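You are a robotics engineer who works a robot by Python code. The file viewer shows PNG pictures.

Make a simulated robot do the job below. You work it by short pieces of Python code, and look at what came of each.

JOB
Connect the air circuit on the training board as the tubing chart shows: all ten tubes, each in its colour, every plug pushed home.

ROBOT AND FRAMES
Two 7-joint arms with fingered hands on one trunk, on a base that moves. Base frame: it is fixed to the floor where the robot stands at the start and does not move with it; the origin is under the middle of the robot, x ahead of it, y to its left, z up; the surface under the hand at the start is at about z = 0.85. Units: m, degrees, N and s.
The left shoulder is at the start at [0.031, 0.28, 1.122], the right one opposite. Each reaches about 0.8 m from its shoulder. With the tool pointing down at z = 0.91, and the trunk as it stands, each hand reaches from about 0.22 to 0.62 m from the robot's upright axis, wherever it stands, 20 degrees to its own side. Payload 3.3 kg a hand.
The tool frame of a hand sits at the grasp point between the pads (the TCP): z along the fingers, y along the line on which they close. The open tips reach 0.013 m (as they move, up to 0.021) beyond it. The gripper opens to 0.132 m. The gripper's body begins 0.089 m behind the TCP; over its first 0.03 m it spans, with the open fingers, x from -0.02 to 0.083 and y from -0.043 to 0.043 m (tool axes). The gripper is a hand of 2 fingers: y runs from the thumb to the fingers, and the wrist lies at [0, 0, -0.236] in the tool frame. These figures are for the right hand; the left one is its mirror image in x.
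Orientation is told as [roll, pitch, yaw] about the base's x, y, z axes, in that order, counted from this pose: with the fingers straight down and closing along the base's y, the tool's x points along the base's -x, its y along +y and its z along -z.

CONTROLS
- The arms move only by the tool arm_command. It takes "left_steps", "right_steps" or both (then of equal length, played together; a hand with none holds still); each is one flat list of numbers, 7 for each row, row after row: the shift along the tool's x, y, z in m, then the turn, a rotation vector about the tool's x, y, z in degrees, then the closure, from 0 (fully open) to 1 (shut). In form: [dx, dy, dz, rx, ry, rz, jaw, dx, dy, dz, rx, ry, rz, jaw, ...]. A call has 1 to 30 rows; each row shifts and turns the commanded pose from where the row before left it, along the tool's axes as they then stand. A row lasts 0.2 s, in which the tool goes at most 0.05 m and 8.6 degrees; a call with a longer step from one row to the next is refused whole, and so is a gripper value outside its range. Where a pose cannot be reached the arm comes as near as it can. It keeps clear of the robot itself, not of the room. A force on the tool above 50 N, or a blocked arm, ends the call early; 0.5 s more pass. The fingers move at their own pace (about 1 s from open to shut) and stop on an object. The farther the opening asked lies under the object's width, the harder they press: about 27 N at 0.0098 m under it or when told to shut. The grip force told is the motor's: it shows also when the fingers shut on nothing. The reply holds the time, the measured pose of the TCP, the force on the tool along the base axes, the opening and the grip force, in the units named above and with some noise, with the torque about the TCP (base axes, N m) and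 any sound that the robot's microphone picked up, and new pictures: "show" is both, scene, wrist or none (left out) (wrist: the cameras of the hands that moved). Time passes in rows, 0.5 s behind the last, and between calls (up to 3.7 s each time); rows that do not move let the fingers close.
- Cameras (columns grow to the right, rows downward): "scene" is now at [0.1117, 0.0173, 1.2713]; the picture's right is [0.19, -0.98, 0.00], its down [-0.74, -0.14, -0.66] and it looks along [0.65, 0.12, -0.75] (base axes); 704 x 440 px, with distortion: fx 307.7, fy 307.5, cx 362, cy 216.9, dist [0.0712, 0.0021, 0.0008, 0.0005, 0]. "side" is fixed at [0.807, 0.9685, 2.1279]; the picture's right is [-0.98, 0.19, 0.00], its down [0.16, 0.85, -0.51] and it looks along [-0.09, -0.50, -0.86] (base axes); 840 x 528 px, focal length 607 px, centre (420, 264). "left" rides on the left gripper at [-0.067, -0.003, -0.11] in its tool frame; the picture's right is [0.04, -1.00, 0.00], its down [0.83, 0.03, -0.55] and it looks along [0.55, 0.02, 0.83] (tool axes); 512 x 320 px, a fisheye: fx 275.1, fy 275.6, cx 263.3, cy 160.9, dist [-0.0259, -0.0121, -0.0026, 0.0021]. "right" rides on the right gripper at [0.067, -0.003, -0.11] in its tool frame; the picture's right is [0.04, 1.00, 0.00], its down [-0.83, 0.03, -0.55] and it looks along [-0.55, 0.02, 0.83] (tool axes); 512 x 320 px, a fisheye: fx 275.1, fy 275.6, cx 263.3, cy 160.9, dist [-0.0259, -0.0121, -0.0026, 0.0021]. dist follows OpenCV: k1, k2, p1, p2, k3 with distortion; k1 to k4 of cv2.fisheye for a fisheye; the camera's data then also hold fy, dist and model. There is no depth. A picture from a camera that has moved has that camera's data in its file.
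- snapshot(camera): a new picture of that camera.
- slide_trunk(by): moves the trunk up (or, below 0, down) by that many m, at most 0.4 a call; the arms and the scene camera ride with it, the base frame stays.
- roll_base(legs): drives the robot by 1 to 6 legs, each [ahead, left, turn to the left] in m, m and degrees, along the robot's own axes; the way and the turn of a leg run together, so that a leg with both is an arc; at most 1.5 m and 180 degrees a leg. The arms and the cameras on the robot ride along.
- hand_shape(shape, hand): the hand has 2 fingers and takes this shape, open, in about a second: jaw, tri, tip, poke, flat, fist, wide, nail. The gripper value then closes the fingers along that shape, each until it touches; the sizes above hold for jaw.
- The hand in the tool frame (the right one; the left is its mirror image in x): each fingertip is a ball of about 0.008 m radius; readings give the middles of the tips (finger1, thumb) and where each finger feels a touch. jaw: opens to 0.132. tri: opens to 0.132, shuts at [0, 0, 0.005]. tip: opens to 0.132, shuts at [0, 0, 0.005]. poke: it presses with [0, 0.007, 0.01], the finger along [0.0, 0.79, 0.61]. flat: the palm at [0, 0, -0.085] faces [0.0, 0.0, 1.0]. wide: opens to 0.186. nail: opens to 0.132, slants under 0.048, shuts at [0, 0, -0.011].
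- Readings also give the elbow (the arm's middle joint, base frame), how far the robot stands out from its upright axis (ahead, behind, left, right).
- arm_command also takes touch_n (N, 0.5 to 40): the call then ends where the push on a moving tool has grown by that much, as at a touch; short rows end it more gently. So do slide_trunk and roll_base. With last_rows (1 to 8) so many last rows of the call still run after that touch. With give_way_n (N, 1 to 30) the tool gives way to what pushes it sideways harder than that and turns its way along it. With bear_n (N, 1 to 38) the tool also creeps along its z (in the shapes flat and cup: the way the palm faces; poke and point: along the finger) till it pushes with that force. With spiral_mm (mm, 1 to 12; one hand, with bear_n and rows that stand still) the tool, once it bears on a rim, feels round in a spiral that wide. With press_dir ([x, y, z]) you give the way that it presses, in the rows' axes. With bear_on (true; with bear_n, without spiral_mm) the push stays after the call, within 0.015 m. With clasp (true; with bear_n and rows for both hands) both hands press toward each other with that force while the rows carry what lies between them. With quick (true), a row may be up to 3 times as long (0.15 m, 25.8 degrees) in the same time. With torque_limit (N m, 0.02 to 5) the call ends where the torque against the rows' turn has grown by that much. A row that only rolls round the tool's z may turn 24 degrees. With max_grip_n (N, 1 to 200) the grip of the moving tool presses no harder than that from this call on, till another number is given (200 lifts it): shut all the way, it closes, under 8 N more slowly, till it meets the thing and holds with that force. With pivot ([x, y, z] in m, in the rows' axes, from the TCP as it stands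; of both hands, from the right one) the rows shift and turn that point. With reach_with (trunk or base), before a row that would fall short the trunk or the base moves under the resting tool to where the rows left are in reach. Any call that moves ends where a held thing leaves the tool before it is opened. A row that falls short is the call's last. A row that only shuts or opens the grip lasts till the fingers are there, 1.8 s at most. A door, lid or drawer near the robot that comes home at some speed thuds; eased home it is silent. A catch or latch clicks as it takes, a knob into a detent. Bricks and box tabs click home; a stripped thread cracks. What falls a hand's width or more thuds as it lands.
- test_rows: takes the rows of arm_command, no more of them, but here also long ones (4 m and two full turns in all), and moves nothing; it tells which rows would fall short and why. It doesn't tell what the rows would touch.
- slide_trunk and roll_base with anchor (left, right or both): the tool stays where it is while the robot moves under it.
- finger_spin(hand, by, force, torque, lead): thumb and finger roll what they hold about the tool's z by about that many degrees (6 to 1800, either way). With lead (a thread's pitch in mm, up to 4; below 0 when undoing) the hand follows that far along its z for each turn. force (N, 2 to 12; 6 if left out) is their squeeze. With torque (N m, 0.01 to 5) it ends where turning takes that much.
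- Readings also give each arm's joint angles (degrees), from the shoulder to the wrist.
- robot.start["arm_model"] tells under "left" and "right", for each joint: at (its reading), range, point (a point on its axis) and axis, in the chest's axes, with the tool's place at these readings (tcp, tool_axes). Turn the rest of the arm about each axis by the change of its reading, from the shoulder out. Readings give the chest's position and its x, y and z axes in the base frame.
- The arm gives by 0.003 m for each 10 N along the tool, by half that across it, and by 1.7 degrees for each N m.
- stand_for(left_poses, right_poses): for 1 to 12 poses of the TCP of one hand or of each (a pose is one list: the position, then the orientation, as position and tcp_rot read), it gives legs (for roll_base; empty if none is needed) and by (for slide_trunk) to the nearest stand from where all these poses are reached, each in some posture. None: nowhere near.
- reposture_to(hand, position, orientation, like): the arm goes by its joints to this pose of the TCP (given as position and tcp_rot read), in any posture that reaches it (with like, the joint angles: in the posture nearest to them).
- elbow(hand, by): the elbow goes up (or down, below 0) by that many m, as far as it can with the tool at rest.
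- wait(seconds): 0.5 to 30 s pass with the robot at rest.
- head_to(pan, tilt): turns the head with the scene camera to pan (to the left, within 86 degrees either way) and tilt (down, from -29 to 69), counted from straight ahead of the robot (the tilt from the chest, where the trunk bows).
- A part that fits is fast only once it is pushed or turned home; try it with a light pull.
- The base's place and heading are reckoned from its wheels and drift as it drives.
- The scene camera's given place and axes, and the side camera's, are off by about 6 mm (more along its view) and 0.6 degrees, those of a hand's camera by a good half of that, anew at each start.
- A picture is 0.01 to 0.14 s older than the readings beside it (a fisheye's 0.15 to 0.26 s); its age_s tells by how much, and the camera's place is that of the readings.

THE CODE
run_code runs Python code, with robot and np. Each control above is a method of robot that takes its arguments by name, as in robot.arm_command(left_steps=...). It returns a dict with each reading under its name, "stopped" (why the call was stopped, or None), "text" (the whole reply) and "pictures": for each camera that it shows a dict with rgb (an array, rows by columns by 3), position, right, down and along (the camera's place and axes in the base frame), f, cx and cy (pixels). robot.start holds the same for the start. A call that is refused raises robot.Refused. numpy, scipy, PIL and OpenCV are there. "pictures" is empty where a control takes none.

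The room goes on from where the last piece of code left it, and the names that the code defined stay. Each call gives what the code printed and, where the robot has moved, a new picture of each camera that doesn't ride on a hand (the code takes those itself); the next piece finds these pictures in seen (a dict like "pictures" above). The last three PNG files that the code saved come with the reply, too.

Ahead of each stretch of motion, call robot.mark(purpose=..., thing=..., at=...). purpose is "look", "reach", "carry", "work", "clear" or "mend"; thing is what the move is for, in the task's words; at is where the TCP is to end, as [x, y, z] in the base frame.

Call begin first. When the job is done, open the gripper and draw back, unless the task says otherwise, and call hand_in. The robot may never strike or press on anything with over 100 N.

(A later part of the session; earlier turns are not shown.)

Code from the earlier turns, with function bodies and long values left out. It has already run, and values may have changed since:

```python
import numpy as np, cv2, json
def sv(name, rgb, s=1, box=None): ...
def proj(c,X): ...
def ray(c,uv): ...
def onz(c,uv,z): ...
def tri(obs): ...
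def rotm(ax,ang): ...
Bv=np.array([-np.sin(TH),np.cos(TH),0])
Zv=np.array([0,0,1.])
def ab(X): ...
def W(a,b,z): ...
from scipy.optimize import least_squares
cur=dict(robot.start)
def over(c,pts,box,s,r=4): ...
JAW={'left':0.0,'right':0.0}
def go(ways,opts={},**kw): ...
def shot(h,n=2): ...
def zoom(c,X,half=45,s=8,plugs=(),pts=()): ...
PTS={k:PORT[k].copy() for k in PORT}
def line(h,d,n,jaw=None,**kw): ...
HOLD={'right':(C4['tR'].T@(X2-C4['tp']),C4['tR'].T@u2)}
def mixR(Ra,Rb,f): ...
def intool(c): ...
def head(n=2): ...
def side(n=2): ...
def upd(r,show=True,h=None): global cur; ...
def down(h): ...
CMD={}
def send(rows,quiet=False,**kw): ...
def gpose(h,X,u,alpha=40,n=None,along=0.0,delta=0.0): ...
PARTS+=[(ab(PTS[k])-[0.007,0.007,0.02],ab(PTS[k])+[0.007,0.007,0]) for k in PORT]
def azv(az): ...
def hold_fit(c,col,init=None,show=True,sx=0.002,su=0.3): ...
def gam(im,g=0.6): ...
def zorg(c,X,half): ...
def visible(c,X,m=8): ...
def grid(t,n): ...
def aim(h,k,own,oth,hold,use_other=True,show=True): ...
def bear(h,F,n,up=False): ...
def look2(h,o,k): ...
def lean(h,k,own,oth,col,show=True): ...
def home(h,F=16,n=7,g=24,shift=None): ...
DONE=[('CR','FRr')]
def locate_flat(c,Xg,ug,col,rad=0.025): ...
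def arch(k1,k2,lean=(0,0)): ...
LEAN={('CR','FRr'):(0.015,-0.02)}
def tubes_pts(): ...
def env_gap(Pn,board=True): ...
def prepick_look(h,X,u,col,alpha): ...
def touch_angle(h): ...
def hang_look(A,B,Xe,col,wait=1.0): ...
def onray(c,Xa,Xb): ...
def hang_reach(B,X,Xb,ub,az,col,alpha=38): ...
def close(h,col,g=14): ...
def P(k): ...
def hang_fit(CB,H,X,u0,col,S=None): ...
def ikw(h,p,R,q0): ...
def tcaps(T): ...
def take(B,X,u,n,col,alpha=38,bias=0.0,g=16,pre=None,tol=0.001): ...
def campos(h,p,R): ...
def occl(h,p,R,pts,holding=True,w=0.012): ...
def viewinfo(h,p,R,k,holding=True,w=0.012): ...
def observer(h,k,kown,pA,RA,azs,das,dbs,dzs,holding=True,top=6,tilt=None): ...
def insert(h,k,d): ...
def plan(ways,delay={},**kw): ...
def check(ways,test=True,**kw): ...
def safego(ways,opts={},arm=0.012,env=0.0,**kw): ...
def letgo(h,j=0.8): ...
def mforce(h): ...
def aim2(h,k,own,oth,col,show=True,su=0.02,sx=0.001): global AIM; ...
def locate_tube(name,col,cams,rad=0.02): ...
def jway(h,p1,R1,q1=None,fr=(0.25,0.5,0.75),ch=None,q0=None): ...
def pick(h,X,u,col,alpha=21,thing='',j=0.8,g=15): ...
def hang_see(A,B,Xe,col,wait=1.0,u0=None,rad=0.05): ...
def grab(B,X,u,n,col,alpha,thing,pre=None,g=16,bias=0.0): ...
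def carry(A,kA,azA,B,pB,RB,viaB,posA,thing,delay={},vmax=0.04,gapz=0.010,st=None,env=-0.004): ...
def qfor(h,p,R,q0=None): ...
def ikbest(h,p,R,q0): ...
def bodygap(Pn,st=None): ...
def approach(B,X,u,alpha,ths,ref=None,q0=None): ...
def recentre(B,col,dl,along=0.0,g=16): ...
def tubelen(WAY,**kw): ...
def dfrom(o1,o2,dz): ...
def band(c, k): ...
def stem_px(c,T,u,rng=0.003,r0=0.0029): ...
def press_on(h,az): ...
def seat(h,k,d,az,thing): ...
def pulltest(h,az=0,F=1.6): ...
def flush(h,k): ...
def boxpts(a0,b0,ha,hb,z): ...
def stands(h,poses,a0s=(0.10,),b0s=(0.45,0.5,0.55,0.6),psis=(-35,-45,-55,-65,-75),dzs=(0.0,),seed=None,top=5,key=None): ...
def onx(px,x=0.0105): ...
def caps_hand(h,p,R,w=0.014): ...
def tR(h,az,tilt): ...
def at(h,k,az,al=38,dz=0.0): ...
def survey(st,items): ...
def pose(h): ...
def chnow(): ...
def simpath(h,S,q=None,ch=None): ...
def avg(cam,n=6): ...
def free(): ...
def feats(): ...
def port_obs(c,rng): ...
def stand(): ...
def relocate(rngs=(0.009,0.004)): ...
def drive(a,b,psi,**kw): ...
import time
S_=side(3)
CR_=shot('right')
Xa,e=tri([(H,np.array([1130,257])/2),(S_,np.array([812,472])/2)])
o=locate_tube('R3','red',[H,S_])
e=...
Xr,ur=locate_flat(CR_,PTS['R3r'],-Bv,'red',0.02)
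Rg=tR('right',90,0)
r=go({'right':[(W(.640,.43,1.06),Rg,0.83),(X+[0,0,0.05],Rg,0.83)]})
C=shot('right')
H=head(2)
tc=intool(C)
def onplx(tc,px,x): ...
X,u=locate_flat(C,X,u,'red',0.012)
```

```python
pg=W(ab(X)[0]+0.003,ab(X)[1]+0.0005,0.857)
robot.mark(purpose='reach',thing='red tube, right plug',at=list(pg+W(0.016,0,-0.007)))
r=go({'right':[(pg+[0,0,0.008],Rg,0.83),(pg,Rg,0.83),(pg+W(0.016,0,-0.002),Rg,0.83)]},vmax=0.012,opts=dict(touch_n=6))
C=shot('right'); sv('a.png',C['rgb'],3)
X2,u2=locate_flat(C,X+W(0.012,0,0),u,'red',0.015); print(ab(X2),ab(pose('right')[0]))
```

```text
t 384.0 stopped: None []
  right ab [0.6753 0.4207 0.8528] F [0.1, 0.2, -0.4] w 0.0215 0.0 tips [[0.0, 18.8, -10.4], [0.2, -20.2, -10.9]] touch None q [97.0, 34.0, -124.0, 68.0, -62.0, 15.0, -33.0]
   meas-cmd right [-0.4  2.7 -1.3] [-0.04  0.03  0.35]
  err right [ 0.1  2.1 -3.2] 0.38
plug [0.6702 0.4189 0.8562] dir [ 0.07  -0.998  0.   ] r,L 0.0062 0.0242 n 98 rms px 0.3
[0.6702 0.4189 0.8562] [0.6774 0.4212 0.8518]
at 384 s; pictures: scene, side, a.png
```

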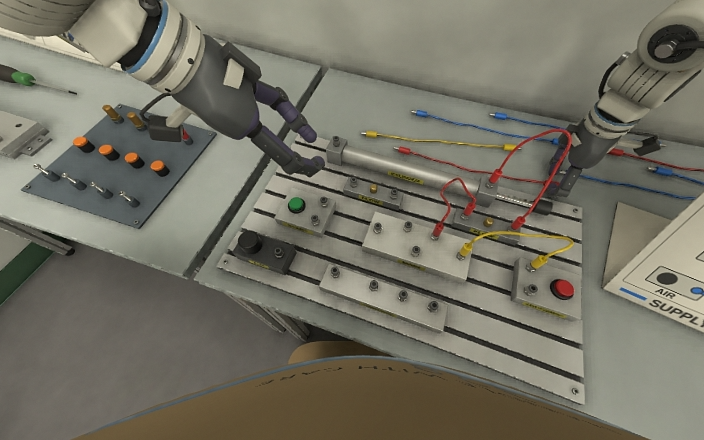

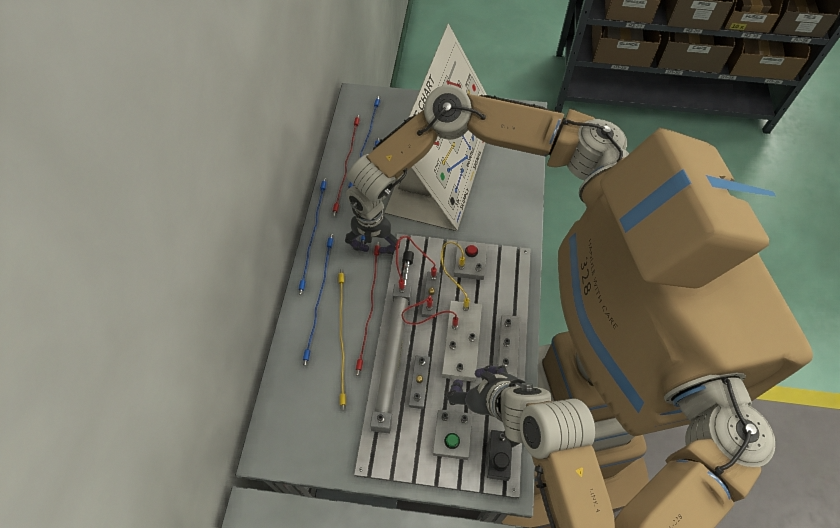

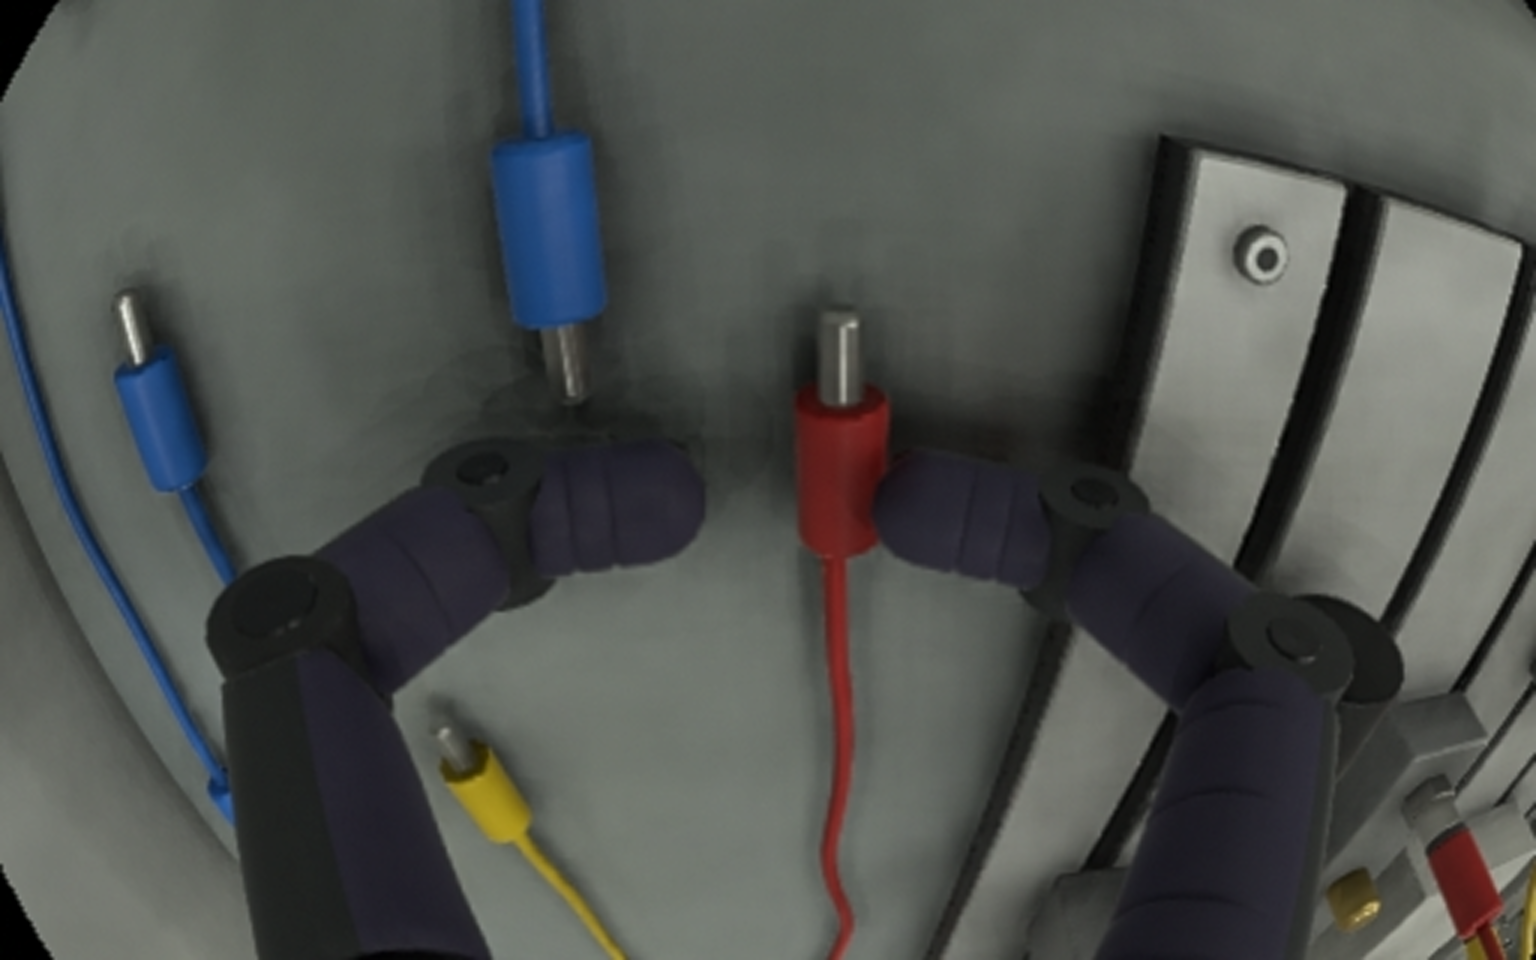

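```python
h='right'
r=send({h:np.array([[0,0,0,0,0,0,0.83]]*3)},bear_n=3,press_dir=down(h))
r=send({h:np.array([[0,0,0,0,0,0,1.0]]*6)},bear_n=3,press_dir=down(h),max_grip_n=7)
C=shot(h); t1=over(C,[],(180,80,340,220),5)
robot.mark(purpose='carry',thing='red tube',at=list(W(.47,.64,1.26)))
r=line(h,W(0,0.004,0.024),3,max_grip_n=10)
C=shot(h); t2=over(C,[],(180,80,340,220),5); sv('a.png',np.hstack([t1,t2]))
HOLD[h]=(np.array([0,-0.0005,-0.008]),np.array([1.,0,0])); X1,u1,tc=hold_fit(C,'red',sx=0.004,su=0.1); HOLD[h]=(X1,u1); print(u1)
Xa,e=tri([(head(2),np.array([915,355])/2),(side(2),np.array([808,635])/2)]); print('arch2 top',ab(Xa),e)
```

```text
t 385.1 stopped: None []
  right ab [0.6758 0.4201 0.8508] F [-0.6, 0.6, 0.2] w 0.0215 0.1 tips [[0.0, 18.8, -10.4], [0.2, -20.2, -10.9]] touch None q [97.0, 34.0, -124.0, 68.0, -62.0, 15.0, -33.0]
t 388.1 stopped: None []
  right ab [0.6758 0.4207 0.8484] F [0.4, 0.8, 1.8] w 0.0092 6.9 tips [[1.1, 11.2, -12.4], [-1.1, -12.6, -12.2]] touch [[-0.0009, 0.005, -0.0078], [0.0009, -0.0073, -0.0085]] q [96.0, 34.0, -124.0, 68.0, -62.0, 15.0, -33.0]
t 389.1 stopped: None []
  right ab [0.6767 0.425  0.8707] F [0.6, -0.9, -0.4] w 0.0065 10.1 tips [[-0.1, 10.0, -11.4], [-1.1, -12.6, -12.2]] touch [[-0.0014, 0.0049, -0.0077], [0.0027, -0.0069, -0.0085]] q [99.0, 34.0, -124.0, 70.0, -65.0, 16.0, -33.0]
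   meas-cmd right [-0.   1.8 -2.6] [-0.06  0.02  0.13]
right in tool [ 1.3 -1.  -6.6] alpha 89.7 side -1.3 delta -11.8 ahead 1.3 tip [25.4 -1.5 -6.5]
[ 0.9997 -0.0229  0.0045]
arch2 top [0.5742 0.6068 0.9093] [array([-4.3,  1.3]), array([-0.9, -3.3])]
at 389 s; pictures: scene, side, a.png
```

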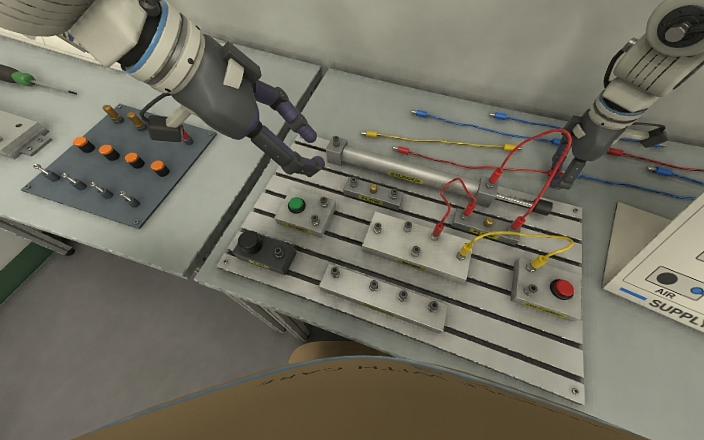

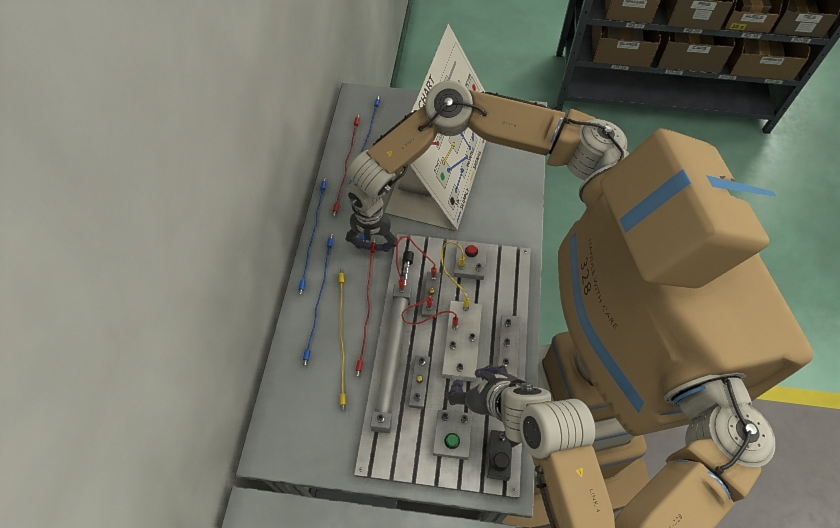

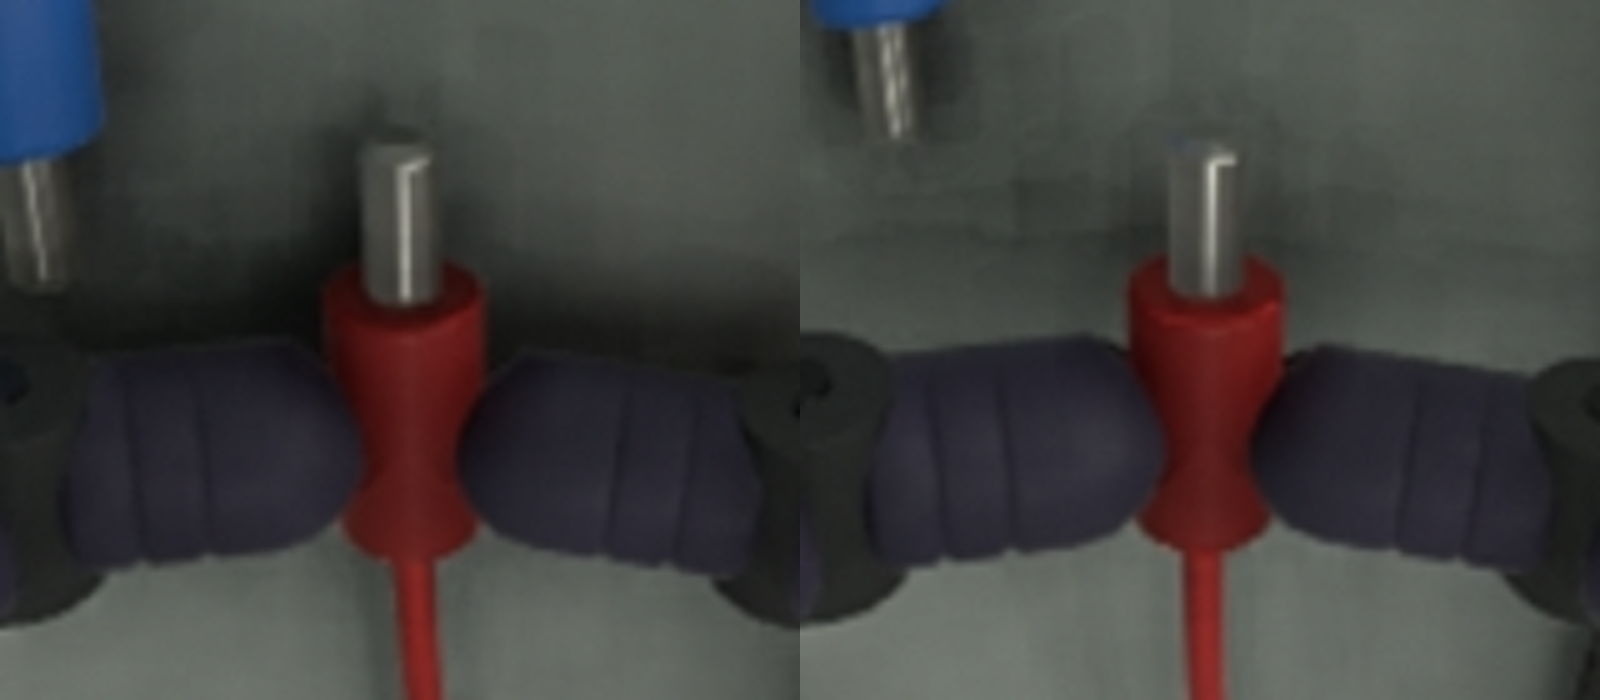

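```python
Rt=tR('right',80,10)
WAY={'right':[(W(.685,.47,0.97),Rg,1),(W(.68,.56,1.11),Rg,1),(W(.63,.64,1.24),Rt,1),(W(.49,.64,1.27),tR('right',70,20),1)]}
res=check(WAY,vmax=0.04)
rows,S=plan(WAY,vmax=0.04); print(len(S['right']))
o=simpath('right',S['right']); print([x[0].round().astype(int).tolist() for x in o[::4]])
```

```text
right q [ 154.   18. -106.   92.  -70.   51.   34.] ikerr 0.0218 {'chart': (0.083, 0), 'table': (0.018, 0), 'wall': (0.145, 3), 'parts': (0.033, 0), 'tubes': (0.039, 4)}
arm-arm 0.204 at 16 of 17 end 0.204
   ['right hand would fall short: row 8, 9, 10, 11 (row 8: joint 3 at its end (1 is at the shoulder); short by 0.021 m and 0.0 degrees; another posture of the arm reaches the last pose; with reach_with the robot looks for a place from which the rows are in reach)']
17
[[100, 33, -122, 68, -68, 16, -34], [114, 19, -124, 57, -80, 32, -35], [131, -1, -147, 51, -66, 66, -21], [147, -3, -146, 56, -53, 77, 8], [154, 18, -106, 92, -70, 51, 34]]
at 389 s; pictures: scene, side
```

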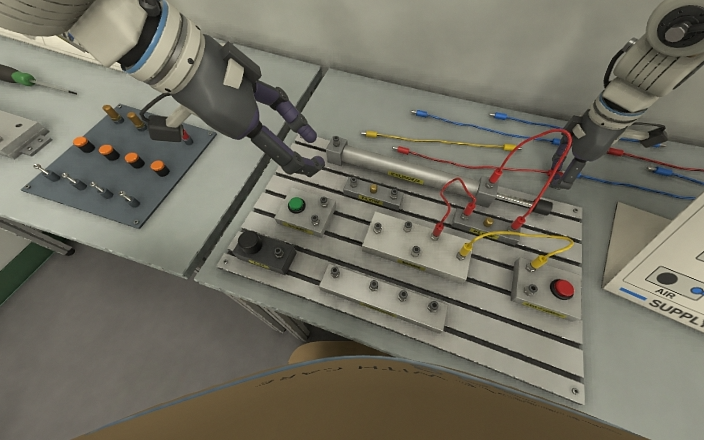

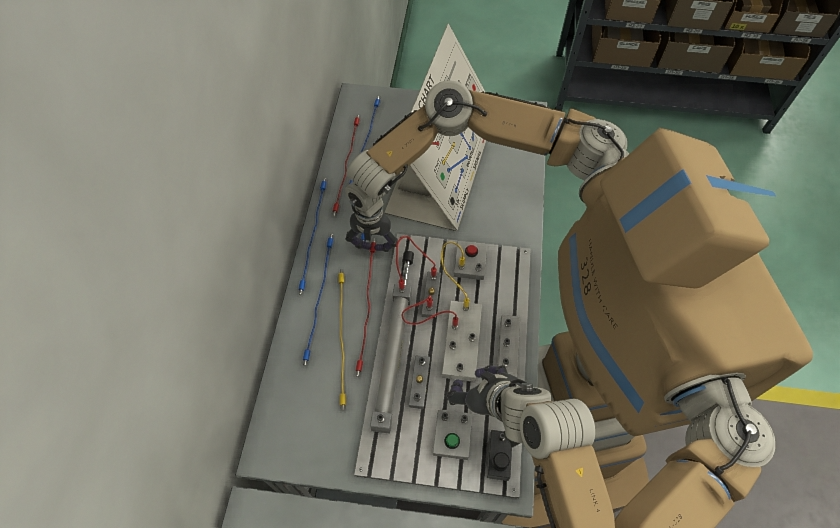

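```python
def leanR(R,az,deg):
    # lean so that the fingers point deg more toward table azimuth az
    return rotm(np.cross(azv(az),Zv),np.radians(deg))@R
print(ab(leanR(Rg,0,30)[:,2]))
WAY={'right':[(W(.685,.47,0.97),leanR(Rg,0,8),1),(W(.68,.56,1.11),leanR(Rg,0,28),1),(W(.63,.63,1.24),leanR(Rg,0,35),1),(W(.49,.64,1.27),leanR(tR('right',90,5),0,22),1)]}
rows,S=plan(WAY,vmax=0.04); o=simpath('right',S['right']); print([x[0].round().astype(int).tolist() for x in o[::4]])
robot.mark(purpose='carry',thing='red tube',at=list(W(.49,.64,1.27)))
r=safego(WAY,vmax=0.04)
if r:
    upd(robot.wait(seconds=0.8),False)
    CA=shot('right'); CB=shot('left'); H=head(2); sv('a.png',np.hstack([CA['rgb'],CB['rgb']]),1.8); sv('b.png',H['rgb'],2); print(cur['right_finger_force'])
```

```text
[ 0.5    0.    -0.866]
[[100, 33, -121, 69, -67, 15, -33], [115, 30, -115, 85, -76, 9, -18], [133, 15, -116, 88, -77, 11, -2], [151, 1, -117, 79, -79, 31, -1], [162, 3, -111, 91, -76, 48, 12]]
right q [ 162.    3. -111.   91.  -76.   48.   12.] ikerr 0.0 {'chart': (0.082, 0), 'table': (0.018, 0), 'wall': (0.151, 2), 'parts': (0.033, 0), 'tubes': (0.03, 4)}
arm-arm 0.204 at 16 of 17 end 0.204
   ['every row is in reach']
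t 393.5 stopped: None []
  right ab [0.4875 0.6413 1.2749] F [-0.6, 0.2, -0.1] w 0.0065 9.6 tips [[-0.1, 10.0, -11.4], [-1.1, -12.6, -12.2]] touch [[-0.0026, 0.0052, -0.0067], [0.0003, -0.0073, -0.0067]] q [163.0, 3.0, -111.0, 91.0, -75.0, 49.0, 12.0]
   meas-cmd right [-2.   2.8  0.2] [ 0.02  0.23 -0.2 ]
  err right [-1.4  1.   3.1] 0.4
10.1
at 395 s; pictures: scene, side, a.png, b.png
```

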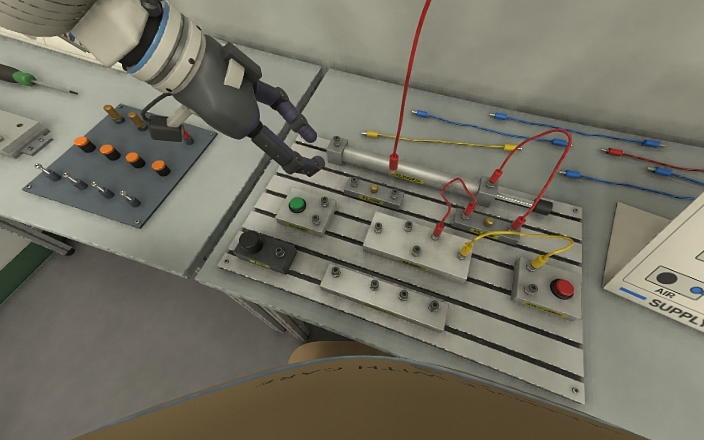

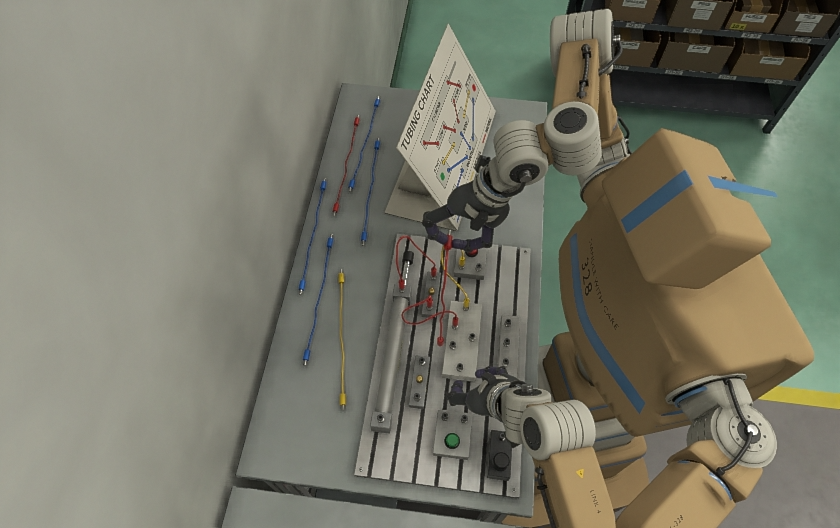

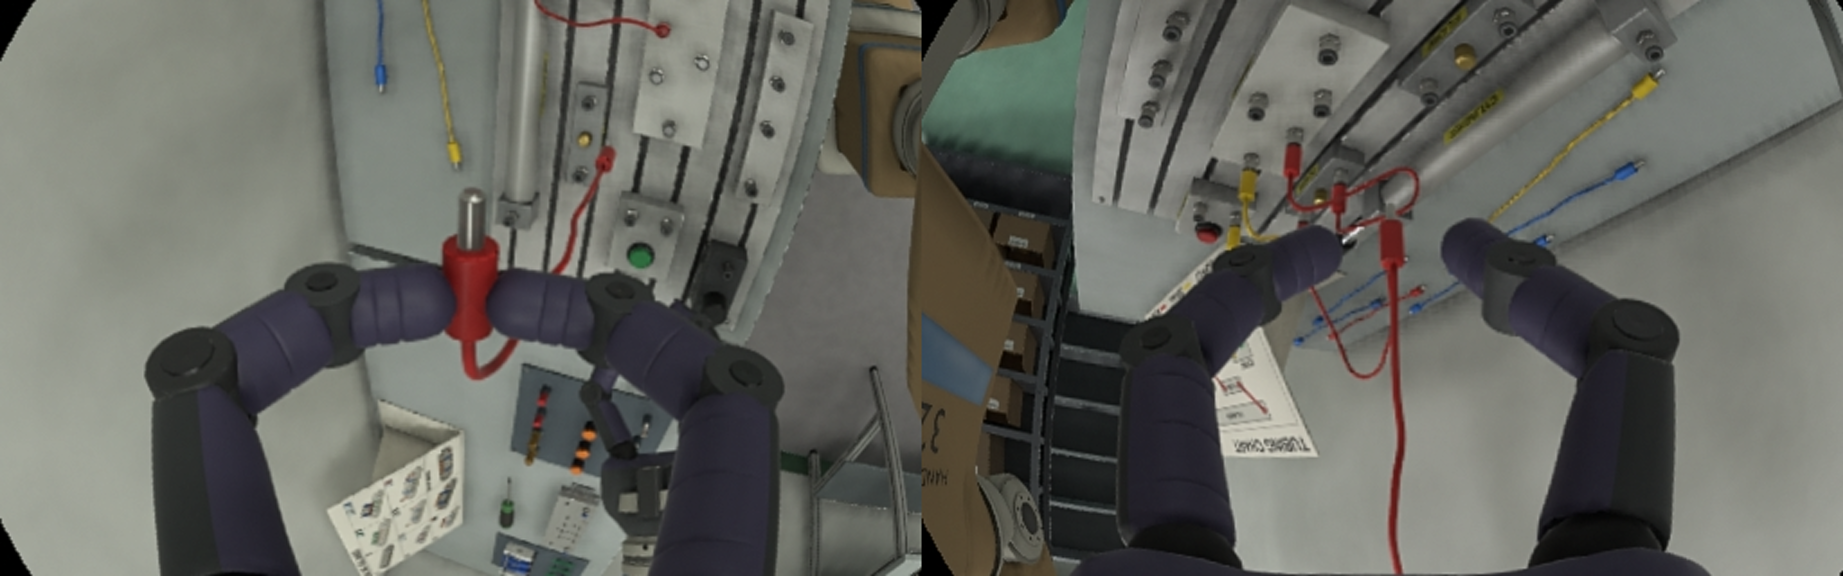

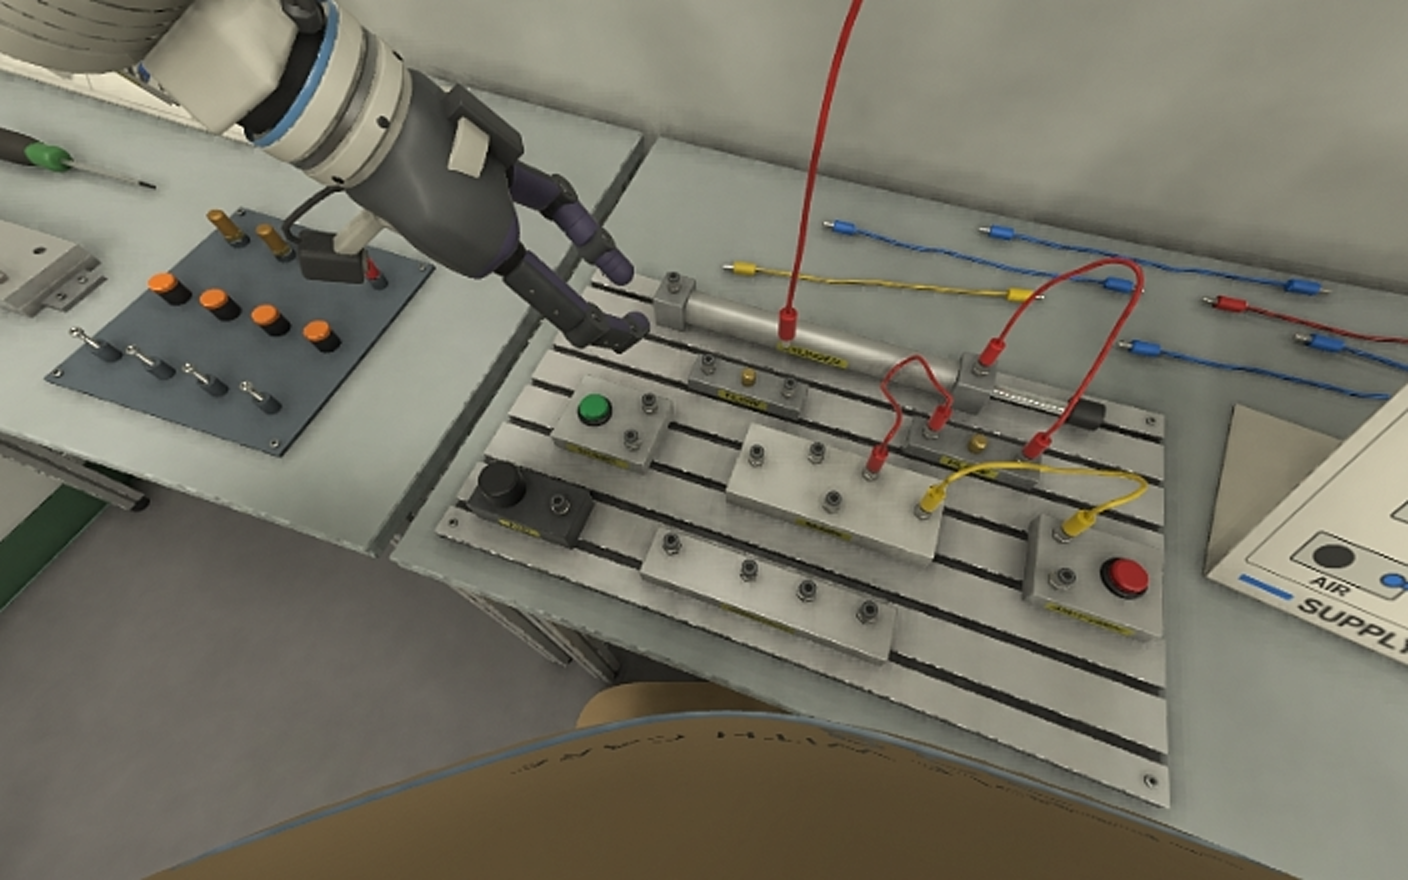

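```python
X0,e=tri([(CB,np.array([(1392-921.6)/1.8,243/1.8])),(H,np.array([787,324])/2)]); print(ab(X0),e)
X1,u1,Xh,uh,Xt,ut=hang_fit(CB,H,X0,-Zv,'red')
sv('a.png',np.hstack([zoom(CB,X1,45,6,[(X1,u1)]),zoom(H,Xt,30,9,[(Xh,uh)])]))
ch=chnow(); approach('left',Xt,ut,38,[-75,-55,-35])
```

```text
[0.4846 0.7043 1.0187] [array([-0.8, -0.8]), array([ 0.1, -0.8])]
own [0.484  0.7055 1.0207] [ 0.0464 -0.1072 -0.9932] head [0.4846 0.7047 1.0181] [ 0.0433 -0.0415 -0.9982] planes [ 0.0078 -0.0503 -0.9987] angle between planes 70.0
tri [0.4841 0.7045 1.0198] [array([-0.5, -0.5]), array([ 0.1, -0.4])]
-75 m 31 [ 94.  18. -88.  95. -53.  14. -12.] z [ 0.17 -0.63 -0.76] turn 21 arm 0.154 {'chart': 0.383, 'table': 0.16, 'wall': 0.351, 'parts': 0.11, 'tubes': 0.081}
-55 m 29 [ 93.  20. -85. 109. -55.  -6.  14.] z [ 0.36 -0.54 -0.76] turn 6 arm 0.147 {'chart': 0.376, 'table': 0.16, 'wall': 0.368, 'parts': 0.111, 'tubes': 0.074}
-35 m 27 [101.  14. -93. 117. -56. -20.  46.] z [ 0.51 -0.39 -0.77] turn 20 arm 0.135 {'chart': 0.369, 'table': 0.16, 'wall': 0.379, 'parts': 0.11, 'tubes': 0.068}
at 395 s; pictures: a.png
```

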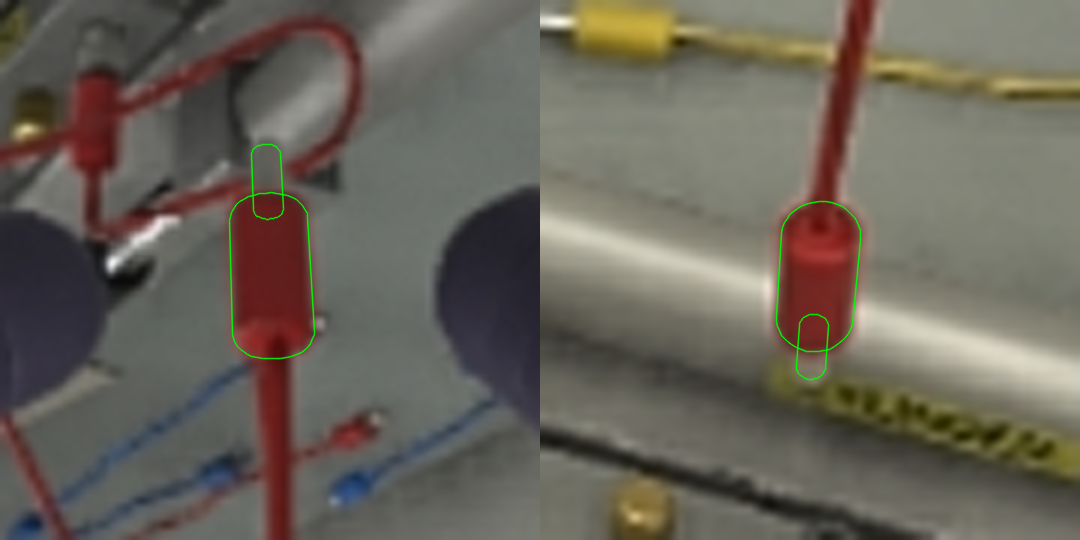

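```python
n=azv(-55); n=n-(n@ut)*ut; n/=np.linalg.norm(n); pg,Rg2=gpose('left',Xt,ut,38,n=n)
ok=grab('left',Xt,ut,n,'red',38,'red tube, left plug',pre=[(pg-0.03*n+[0,0,0.005],Rg2,0.8)]); print(ok)
```

```text
t 397.5 stopped: None []
  left ab [0.4798 0.7094 1.0235] F [0.2, -0.9, 0.8] w 0.0283 0.0 tips [[-0.8, 20.9, 5.2], [-0.6, -22.2, 3.4]] touch None q [89.0, 19.0, -78.0, 109.0, -62.0, -8.0, 14.0]
   meas-cmd left [-2.5 -0.7 -0.4] [0.39 0.13 0.09]
  err left [-2.5 -0.7 -0.4] 0.42
left in tool [ 1.1 -3.5  4.4] alpha 37.6 side -0.3 delta 0.4 ahead -1.3 tip [-13.6  -3.6  23.5]
delta by head -0.3 [array([-0.7, -0.7]), array([ 0. , -0.4])]
shift [ 0. -3.  0.]
t 400.0 stopped: None []
  left ab [0.4825 0.7125 1.023 ] F [0.3, -0.3, -0.7] w 0.0109 16.0 tips [[-0.4, 11.0, 3.9], [0.3, -10.7, 3.9]] touch [[0.0, 0.0058, 0.0046], [0.0008, -0.0058, 0.0038]] q [89.0, 19.0, -78.0, 109.0, -62.0, -7.0, 13.0]
   meas-cmd left [-1.5  2.5 -1.5] [0.25 0.1  0.18]
left in tool [ 2.1 -0.5  3.9] alpha 36.9 side -0.2 delta 0.9 ahead -2.3 tip [-12.3  -0.6  23.2]
n-offset 0.5 mm, tips 21.7 apart
True
at 400 s; pictures: scene, side, b.png
```

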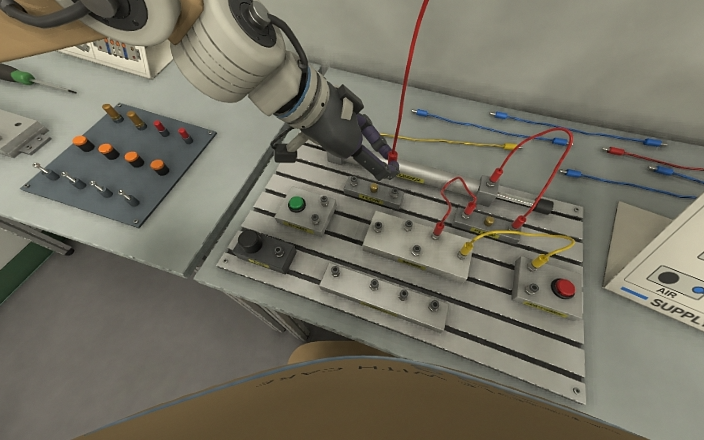

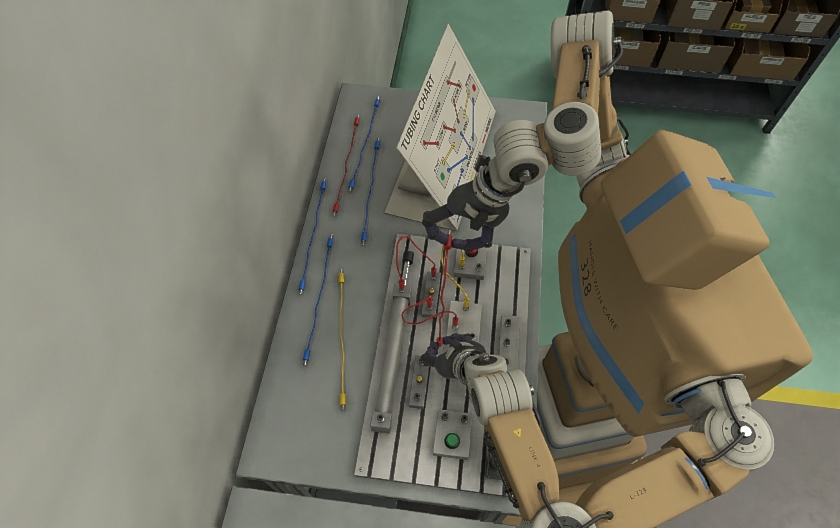

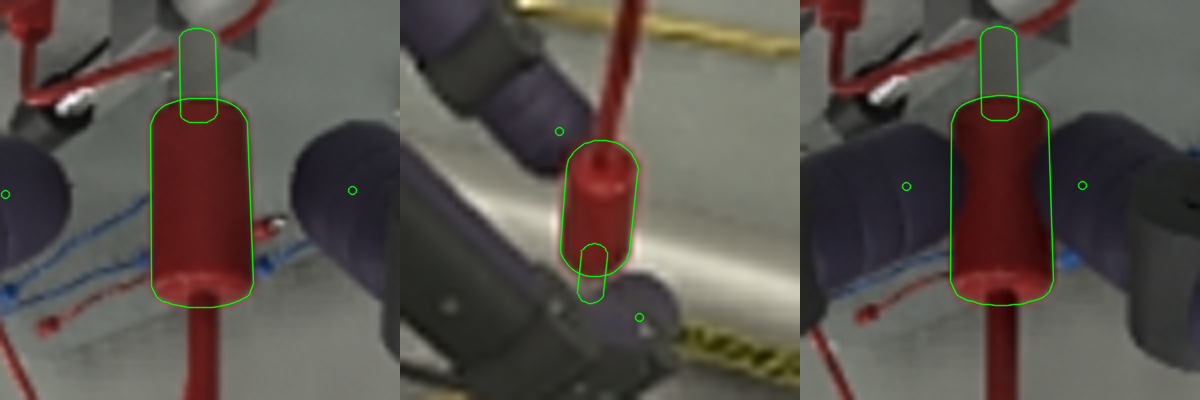

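```python
pR0,RR0=pose('right'); pL0,RL0=pose('left')
RLt=tR('left',-55,12); RRb=tR('right',55,55)
WAY={'left':[(W(.455,.80,1.10),mixR(RL0,RLt,.4),1),(W(.455,.815,1.20),mixR(RL0,RLt,.8),1),(W(.46,.80,1.25),RLt,1)],
     'right':[(W(.50,.62,1.20),mixR(RR0,RRb,.4),1),(W(.51,.655,1.10),mixR(RR0,RRb,.8),1),(W(.51,.715,1.055),RRb,1)]}
res=check(WAY,vmax=0.035); tubelen(WAY,vmax=0.035)
rows,S=plan(WAY,vmax=0.035); print(len(S['right']))
for h in S:
    o=simpath(h,S[h]); print([x[0].round().astype(int).tolist() for x in o[::3]])
for uv1,uv2 in [((884,385),(845,645)),((915,355),(808,635)),((920,357),(815,612))]:
    Xa,e=tri([(H,np.array(uv1)/2),(S_,np.array(uv2)/2)]); print('arch2',ab(Xa),e)
t2=arch('FRl','VB')[:24,:3]; sv('a.png',np.hstack([over(H,list(t2),(400,130,540,270),5),over(S_,list(t2),(380,260,520,400),5)]))
```

```text
left q [ 150.   -4. -122.   65.  -70.   69.   -3.] ikerr 0.0 {'chart': (0.393, 0), 'table': (0.163, 0), 'wall': (0.374, 0), 'parts': (0.114, 0), 'tubes': (0.094, 0)}
right q [ 111.   21. -105.  136.  -58.  -46.   74.] ikerr 0.0 {'chart': (0.192, 10), 'table': (0.193, 10), 'wall': (0.324, 10), 'parts': (0.137, 10), 'tubes': (0.031, 10)}
arm-arm 0.141 at 6 of 11 end 0.153
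   ['every row is in reach']
tube span now 0.230 max 0.230
11
[[90, 21, -80, 109, -61, -5, 12], [104, 28, -82, 111, -66, 10, 15], [127, 21, -92, 95, -72, 33, 11], [147, 0, -116, 69, -73, 63, -3]]
[[162, 6, -110, 94, -74, 47, 15], [149, 27, -99, 122, -68, 23, 44], [131, 33, -100, 140, -61, -13, 65], [113, 22, -105, 137, -58, -43, 73]]
arch2 [0.5298 0.6221 0.9171] [array([-1.3,  0.4]), array([-0.3, -1. ])]
arch2 [0.574  0.6071 0.9093] [array([-4.1,  1.2]), array([-0.9, -3.2])]
arch2 [0.5651 0.5966 0.9273] [array([ 1.2, -0.4]), array([0.3, 0.9])]
at 400 s; pictures: scene, side, a.png
```

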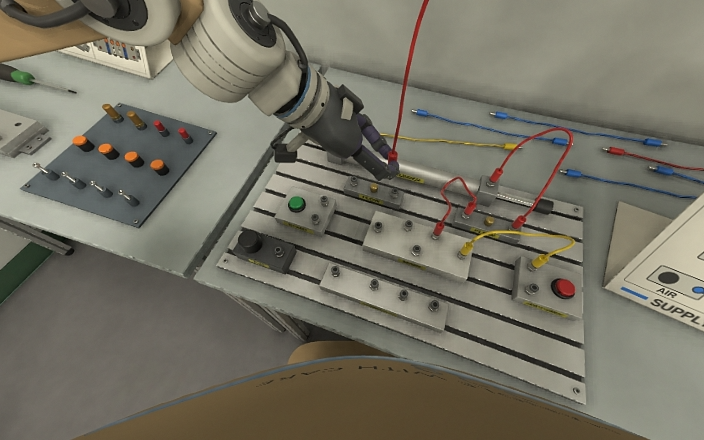

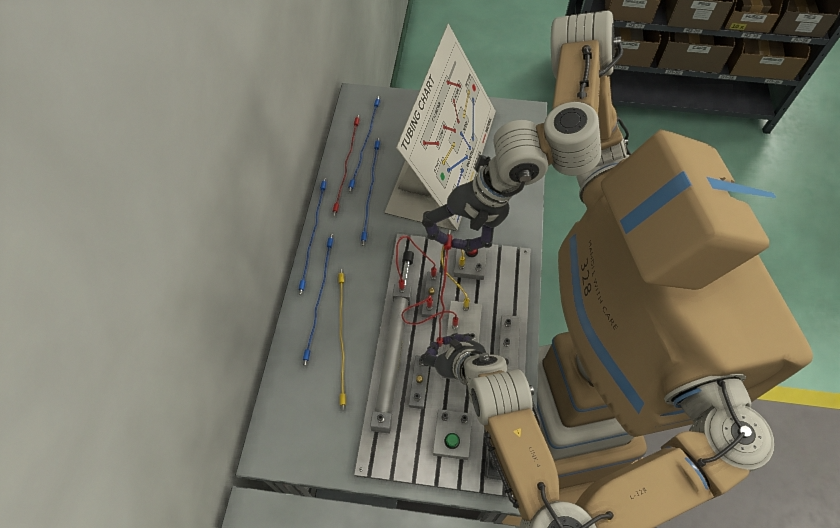

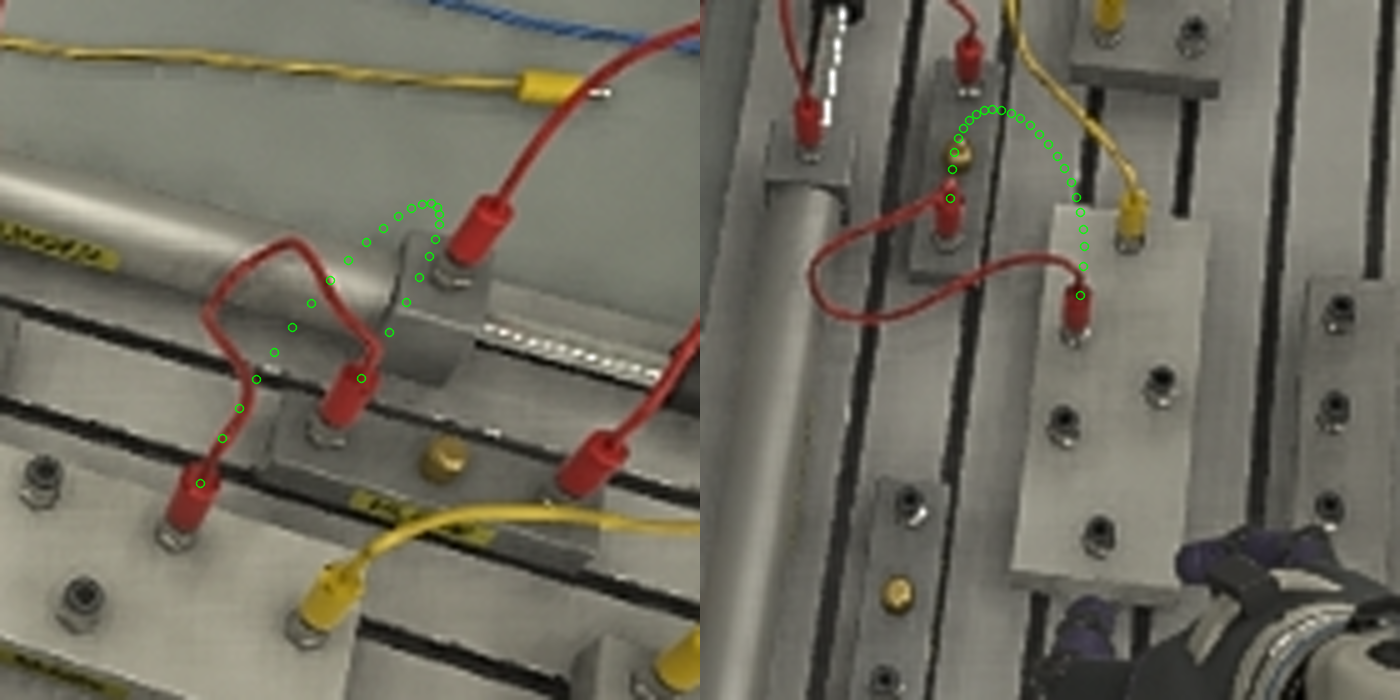

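```python
from scipy.interpolate import CubicSpline
from scipy.ndimage import map_coordinates
THR={'red':0.22,'yellow':0.2,'blue':0.15}
def cmask(c,col):
    f=c['rgb'].astype(float); s=f.sum(2)+30; R_,G_,B_=f[...,0],f[...,1],f[...,2]
    v={'red':(R_-np.maximum(G_,B_))/s*3,'yellow':(np.minimum(R_,G_)-B_)/s*3,'blue':(B_-R_)/s*3}[col]; return v
sv('a.png',np.hstack([np.clip(cmask(H,k)[100:330,330:640]*255,0,255).astype(np.uint8) for k in('red','yellow','blue')]),2)
sv('b.png',np.hstack([np.clip(cmask(S_,k)[200:430,280:590]*255,0,255).astype(np.uint8) for k in('red','yellow','blue')]),2)
```

```text
at 400 s; pictures: a.png, b.png
```

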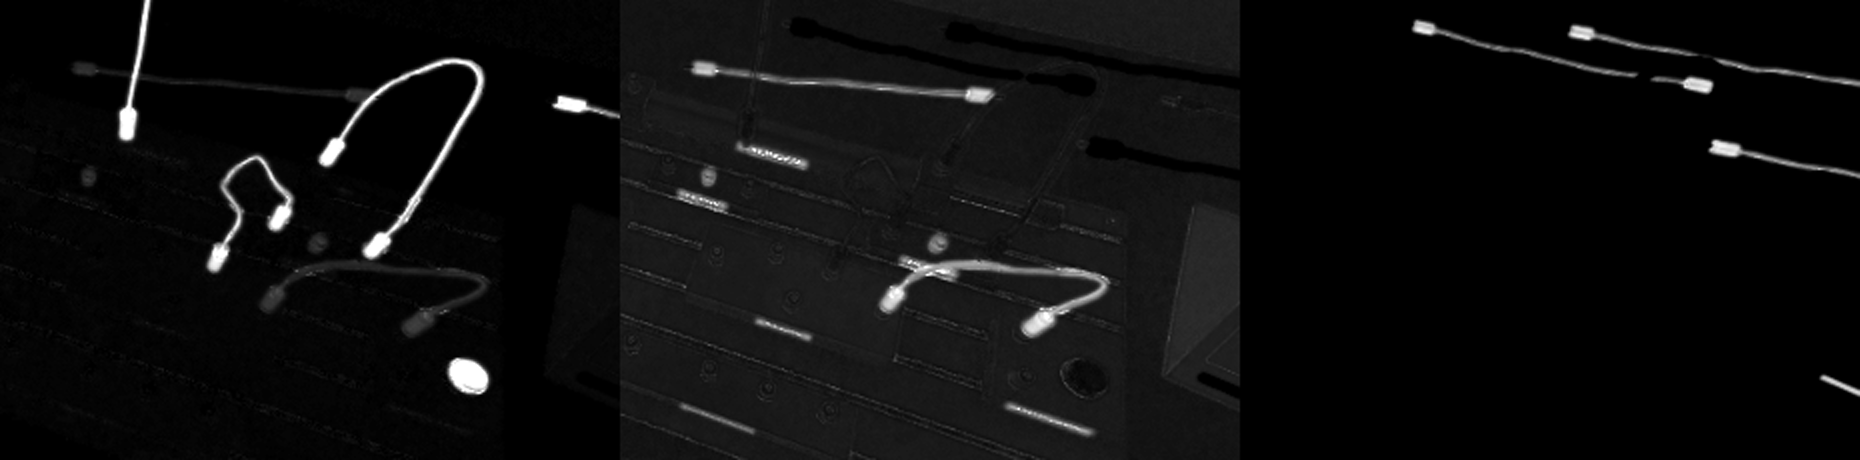

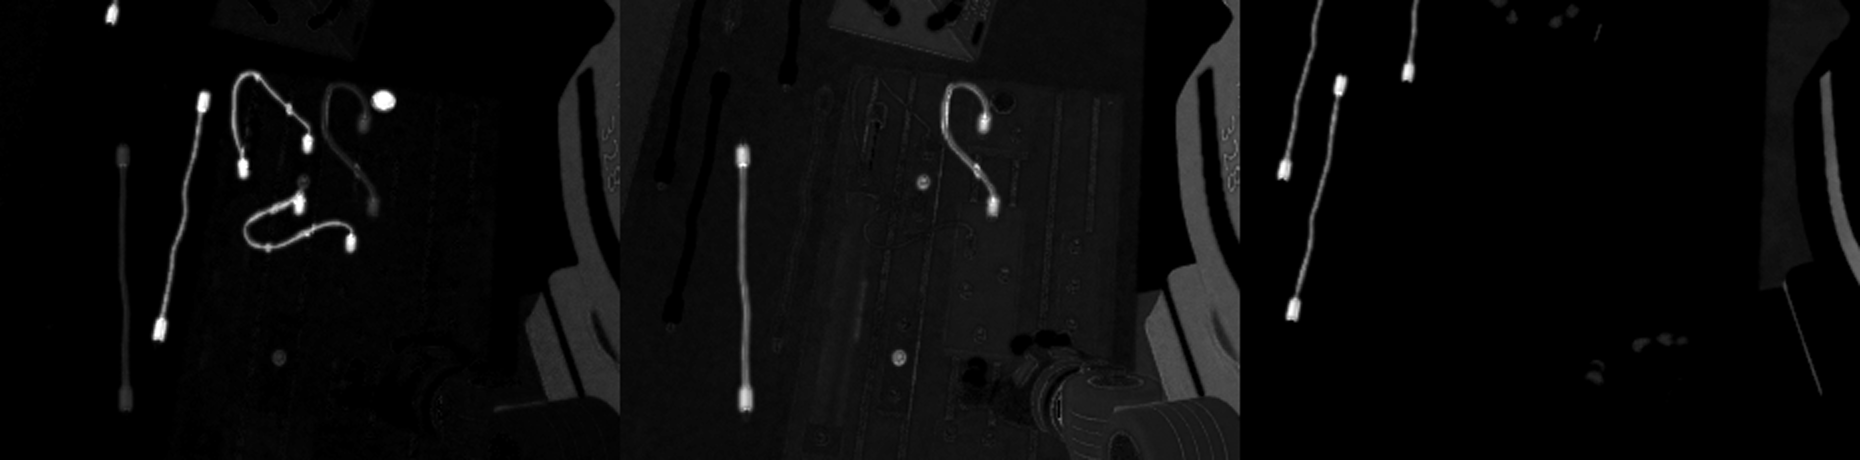

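```python
MT={'red':0.42,'yellow':0.38,'blue':0.25}
def dmap(c,col): return cv2.distanceTransform((cmask(c,col)<MT[col]).astype(np.uint8),cv2.DIST_L2,5)
_tt=np.linspace(0,1,9); _ts=np.linspace(0,1,41)
def curve(A_,B_,x,uA=Zv,uB=Zv,L=0.272): return CubicSpline(_tt,np.vstack([A_,x.reshape(-1,3),B_]),bc_type=((1,uA*L),(1,-uB*L)))(_ts)
ARCH={}
def fit_arch(k,col,cams,L=0.272,starts=None):
    A_,B_=P(k[0])+[0,0,0.026],P(k[1])+[0,0,0.026]; D=[dmap(c,col) for c in cams]
    def f(x):
        Q=curve(A_,B_,x); r=[]
        for c,d in zip(cams,D):
            uv=proj(c,Q); v=map_coordinates(d,[uv[:,1],uv[:,0]],order=1,mode='nearest'); r.append(np.sqrt(np.log1p((v/3)**2))*3)
        seg=np.linalg.norm(np.diff(Q,axis=0),axis=1); r.append((seg-L/40)/0.0007); r.append((np.diff(Q,2,axis=0)/0.0015).ravel()); return np.concatenate(r)
    best=None; base=arch0(*k)[:24,:3]; s=np.r_[0,np.cumsum(np.linalg.norm(np.diff(base,axis=0),axis=1))]; base=np.c_[[np.interp(_tt[1:-1]*s[-1],s,base[:,i]) for i in range(3)]].T
    inits=[ARCH[k][5:40:5]] if k in ARCH else []
    for az,t in [(0,0)]+[(az,t) for t in(0.6,1.3) for az in range(0,360,60)]:
        hgt=base[:,2]-min(A_[2],B_[2]); w=t*np.minimum(1,hgt/hgt.max()*1.3); inits.append(base+np.outer(hgt*np.sin(w),azv(az))+np.outer(hgt*(np.cos(w)-1),Zv))
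    for x0 in inits:
        o=least_squares(f,x0.ravel(),x_scale=0.01,max_nfev=25)
        if best is None or o.cost<best.cost: best=o
    ARCH[k]=curve(A_,B_,best.x); print(k,'cost',round(best.cost,1),'top',ab(ARCH[k][np.argmax(ARCH[k][:,2])]).round(3),'mid',ab(ARCH[k][20]).round(3)); return ARCH[k]
if 'arch0' not in globals(): arch0=arch
def tubes_pts():
    o=[]
    for k in DONE:
        a0=arch0(*k,LEAN.get(k,(0,0))); o.append(np.vstack([np.c_[ARCH[k],np.full(41,0.003)],a0[24:]]) if k in ARCH else a0)
    return np.vstack(o)
COL={DONE[0]:'red',DONE[1]:'red',DONE[2]:'yellow'}
t0=time.time()
for k in DONE: fit_arch(k,COL[k],[H,S_])
print(time.time()-t0)
pts=list(np.vstack([ARCH[k] for k in DONE])); sv('a.png',np.hstack([over(H,pts,(400,100,600,300),4,2),over(S_,pts,(350,200,550,400),4,2)]))
```

```text
('CR', 'FRr') cost 16.8 top [0.596 0.497 1.039] mid [0.586 0.483 1.034]
('FRl', 'VB') cost 33.3 top [0.487 0.612 0.957] mid [0.542 0.619 0.897]
('Rf', 'VR') cost 39.4 top [0.473 0.44  0.954] mid [0.505 0.469 0.909]
16.307560682296753
at 400 s; pictures: a.png
```

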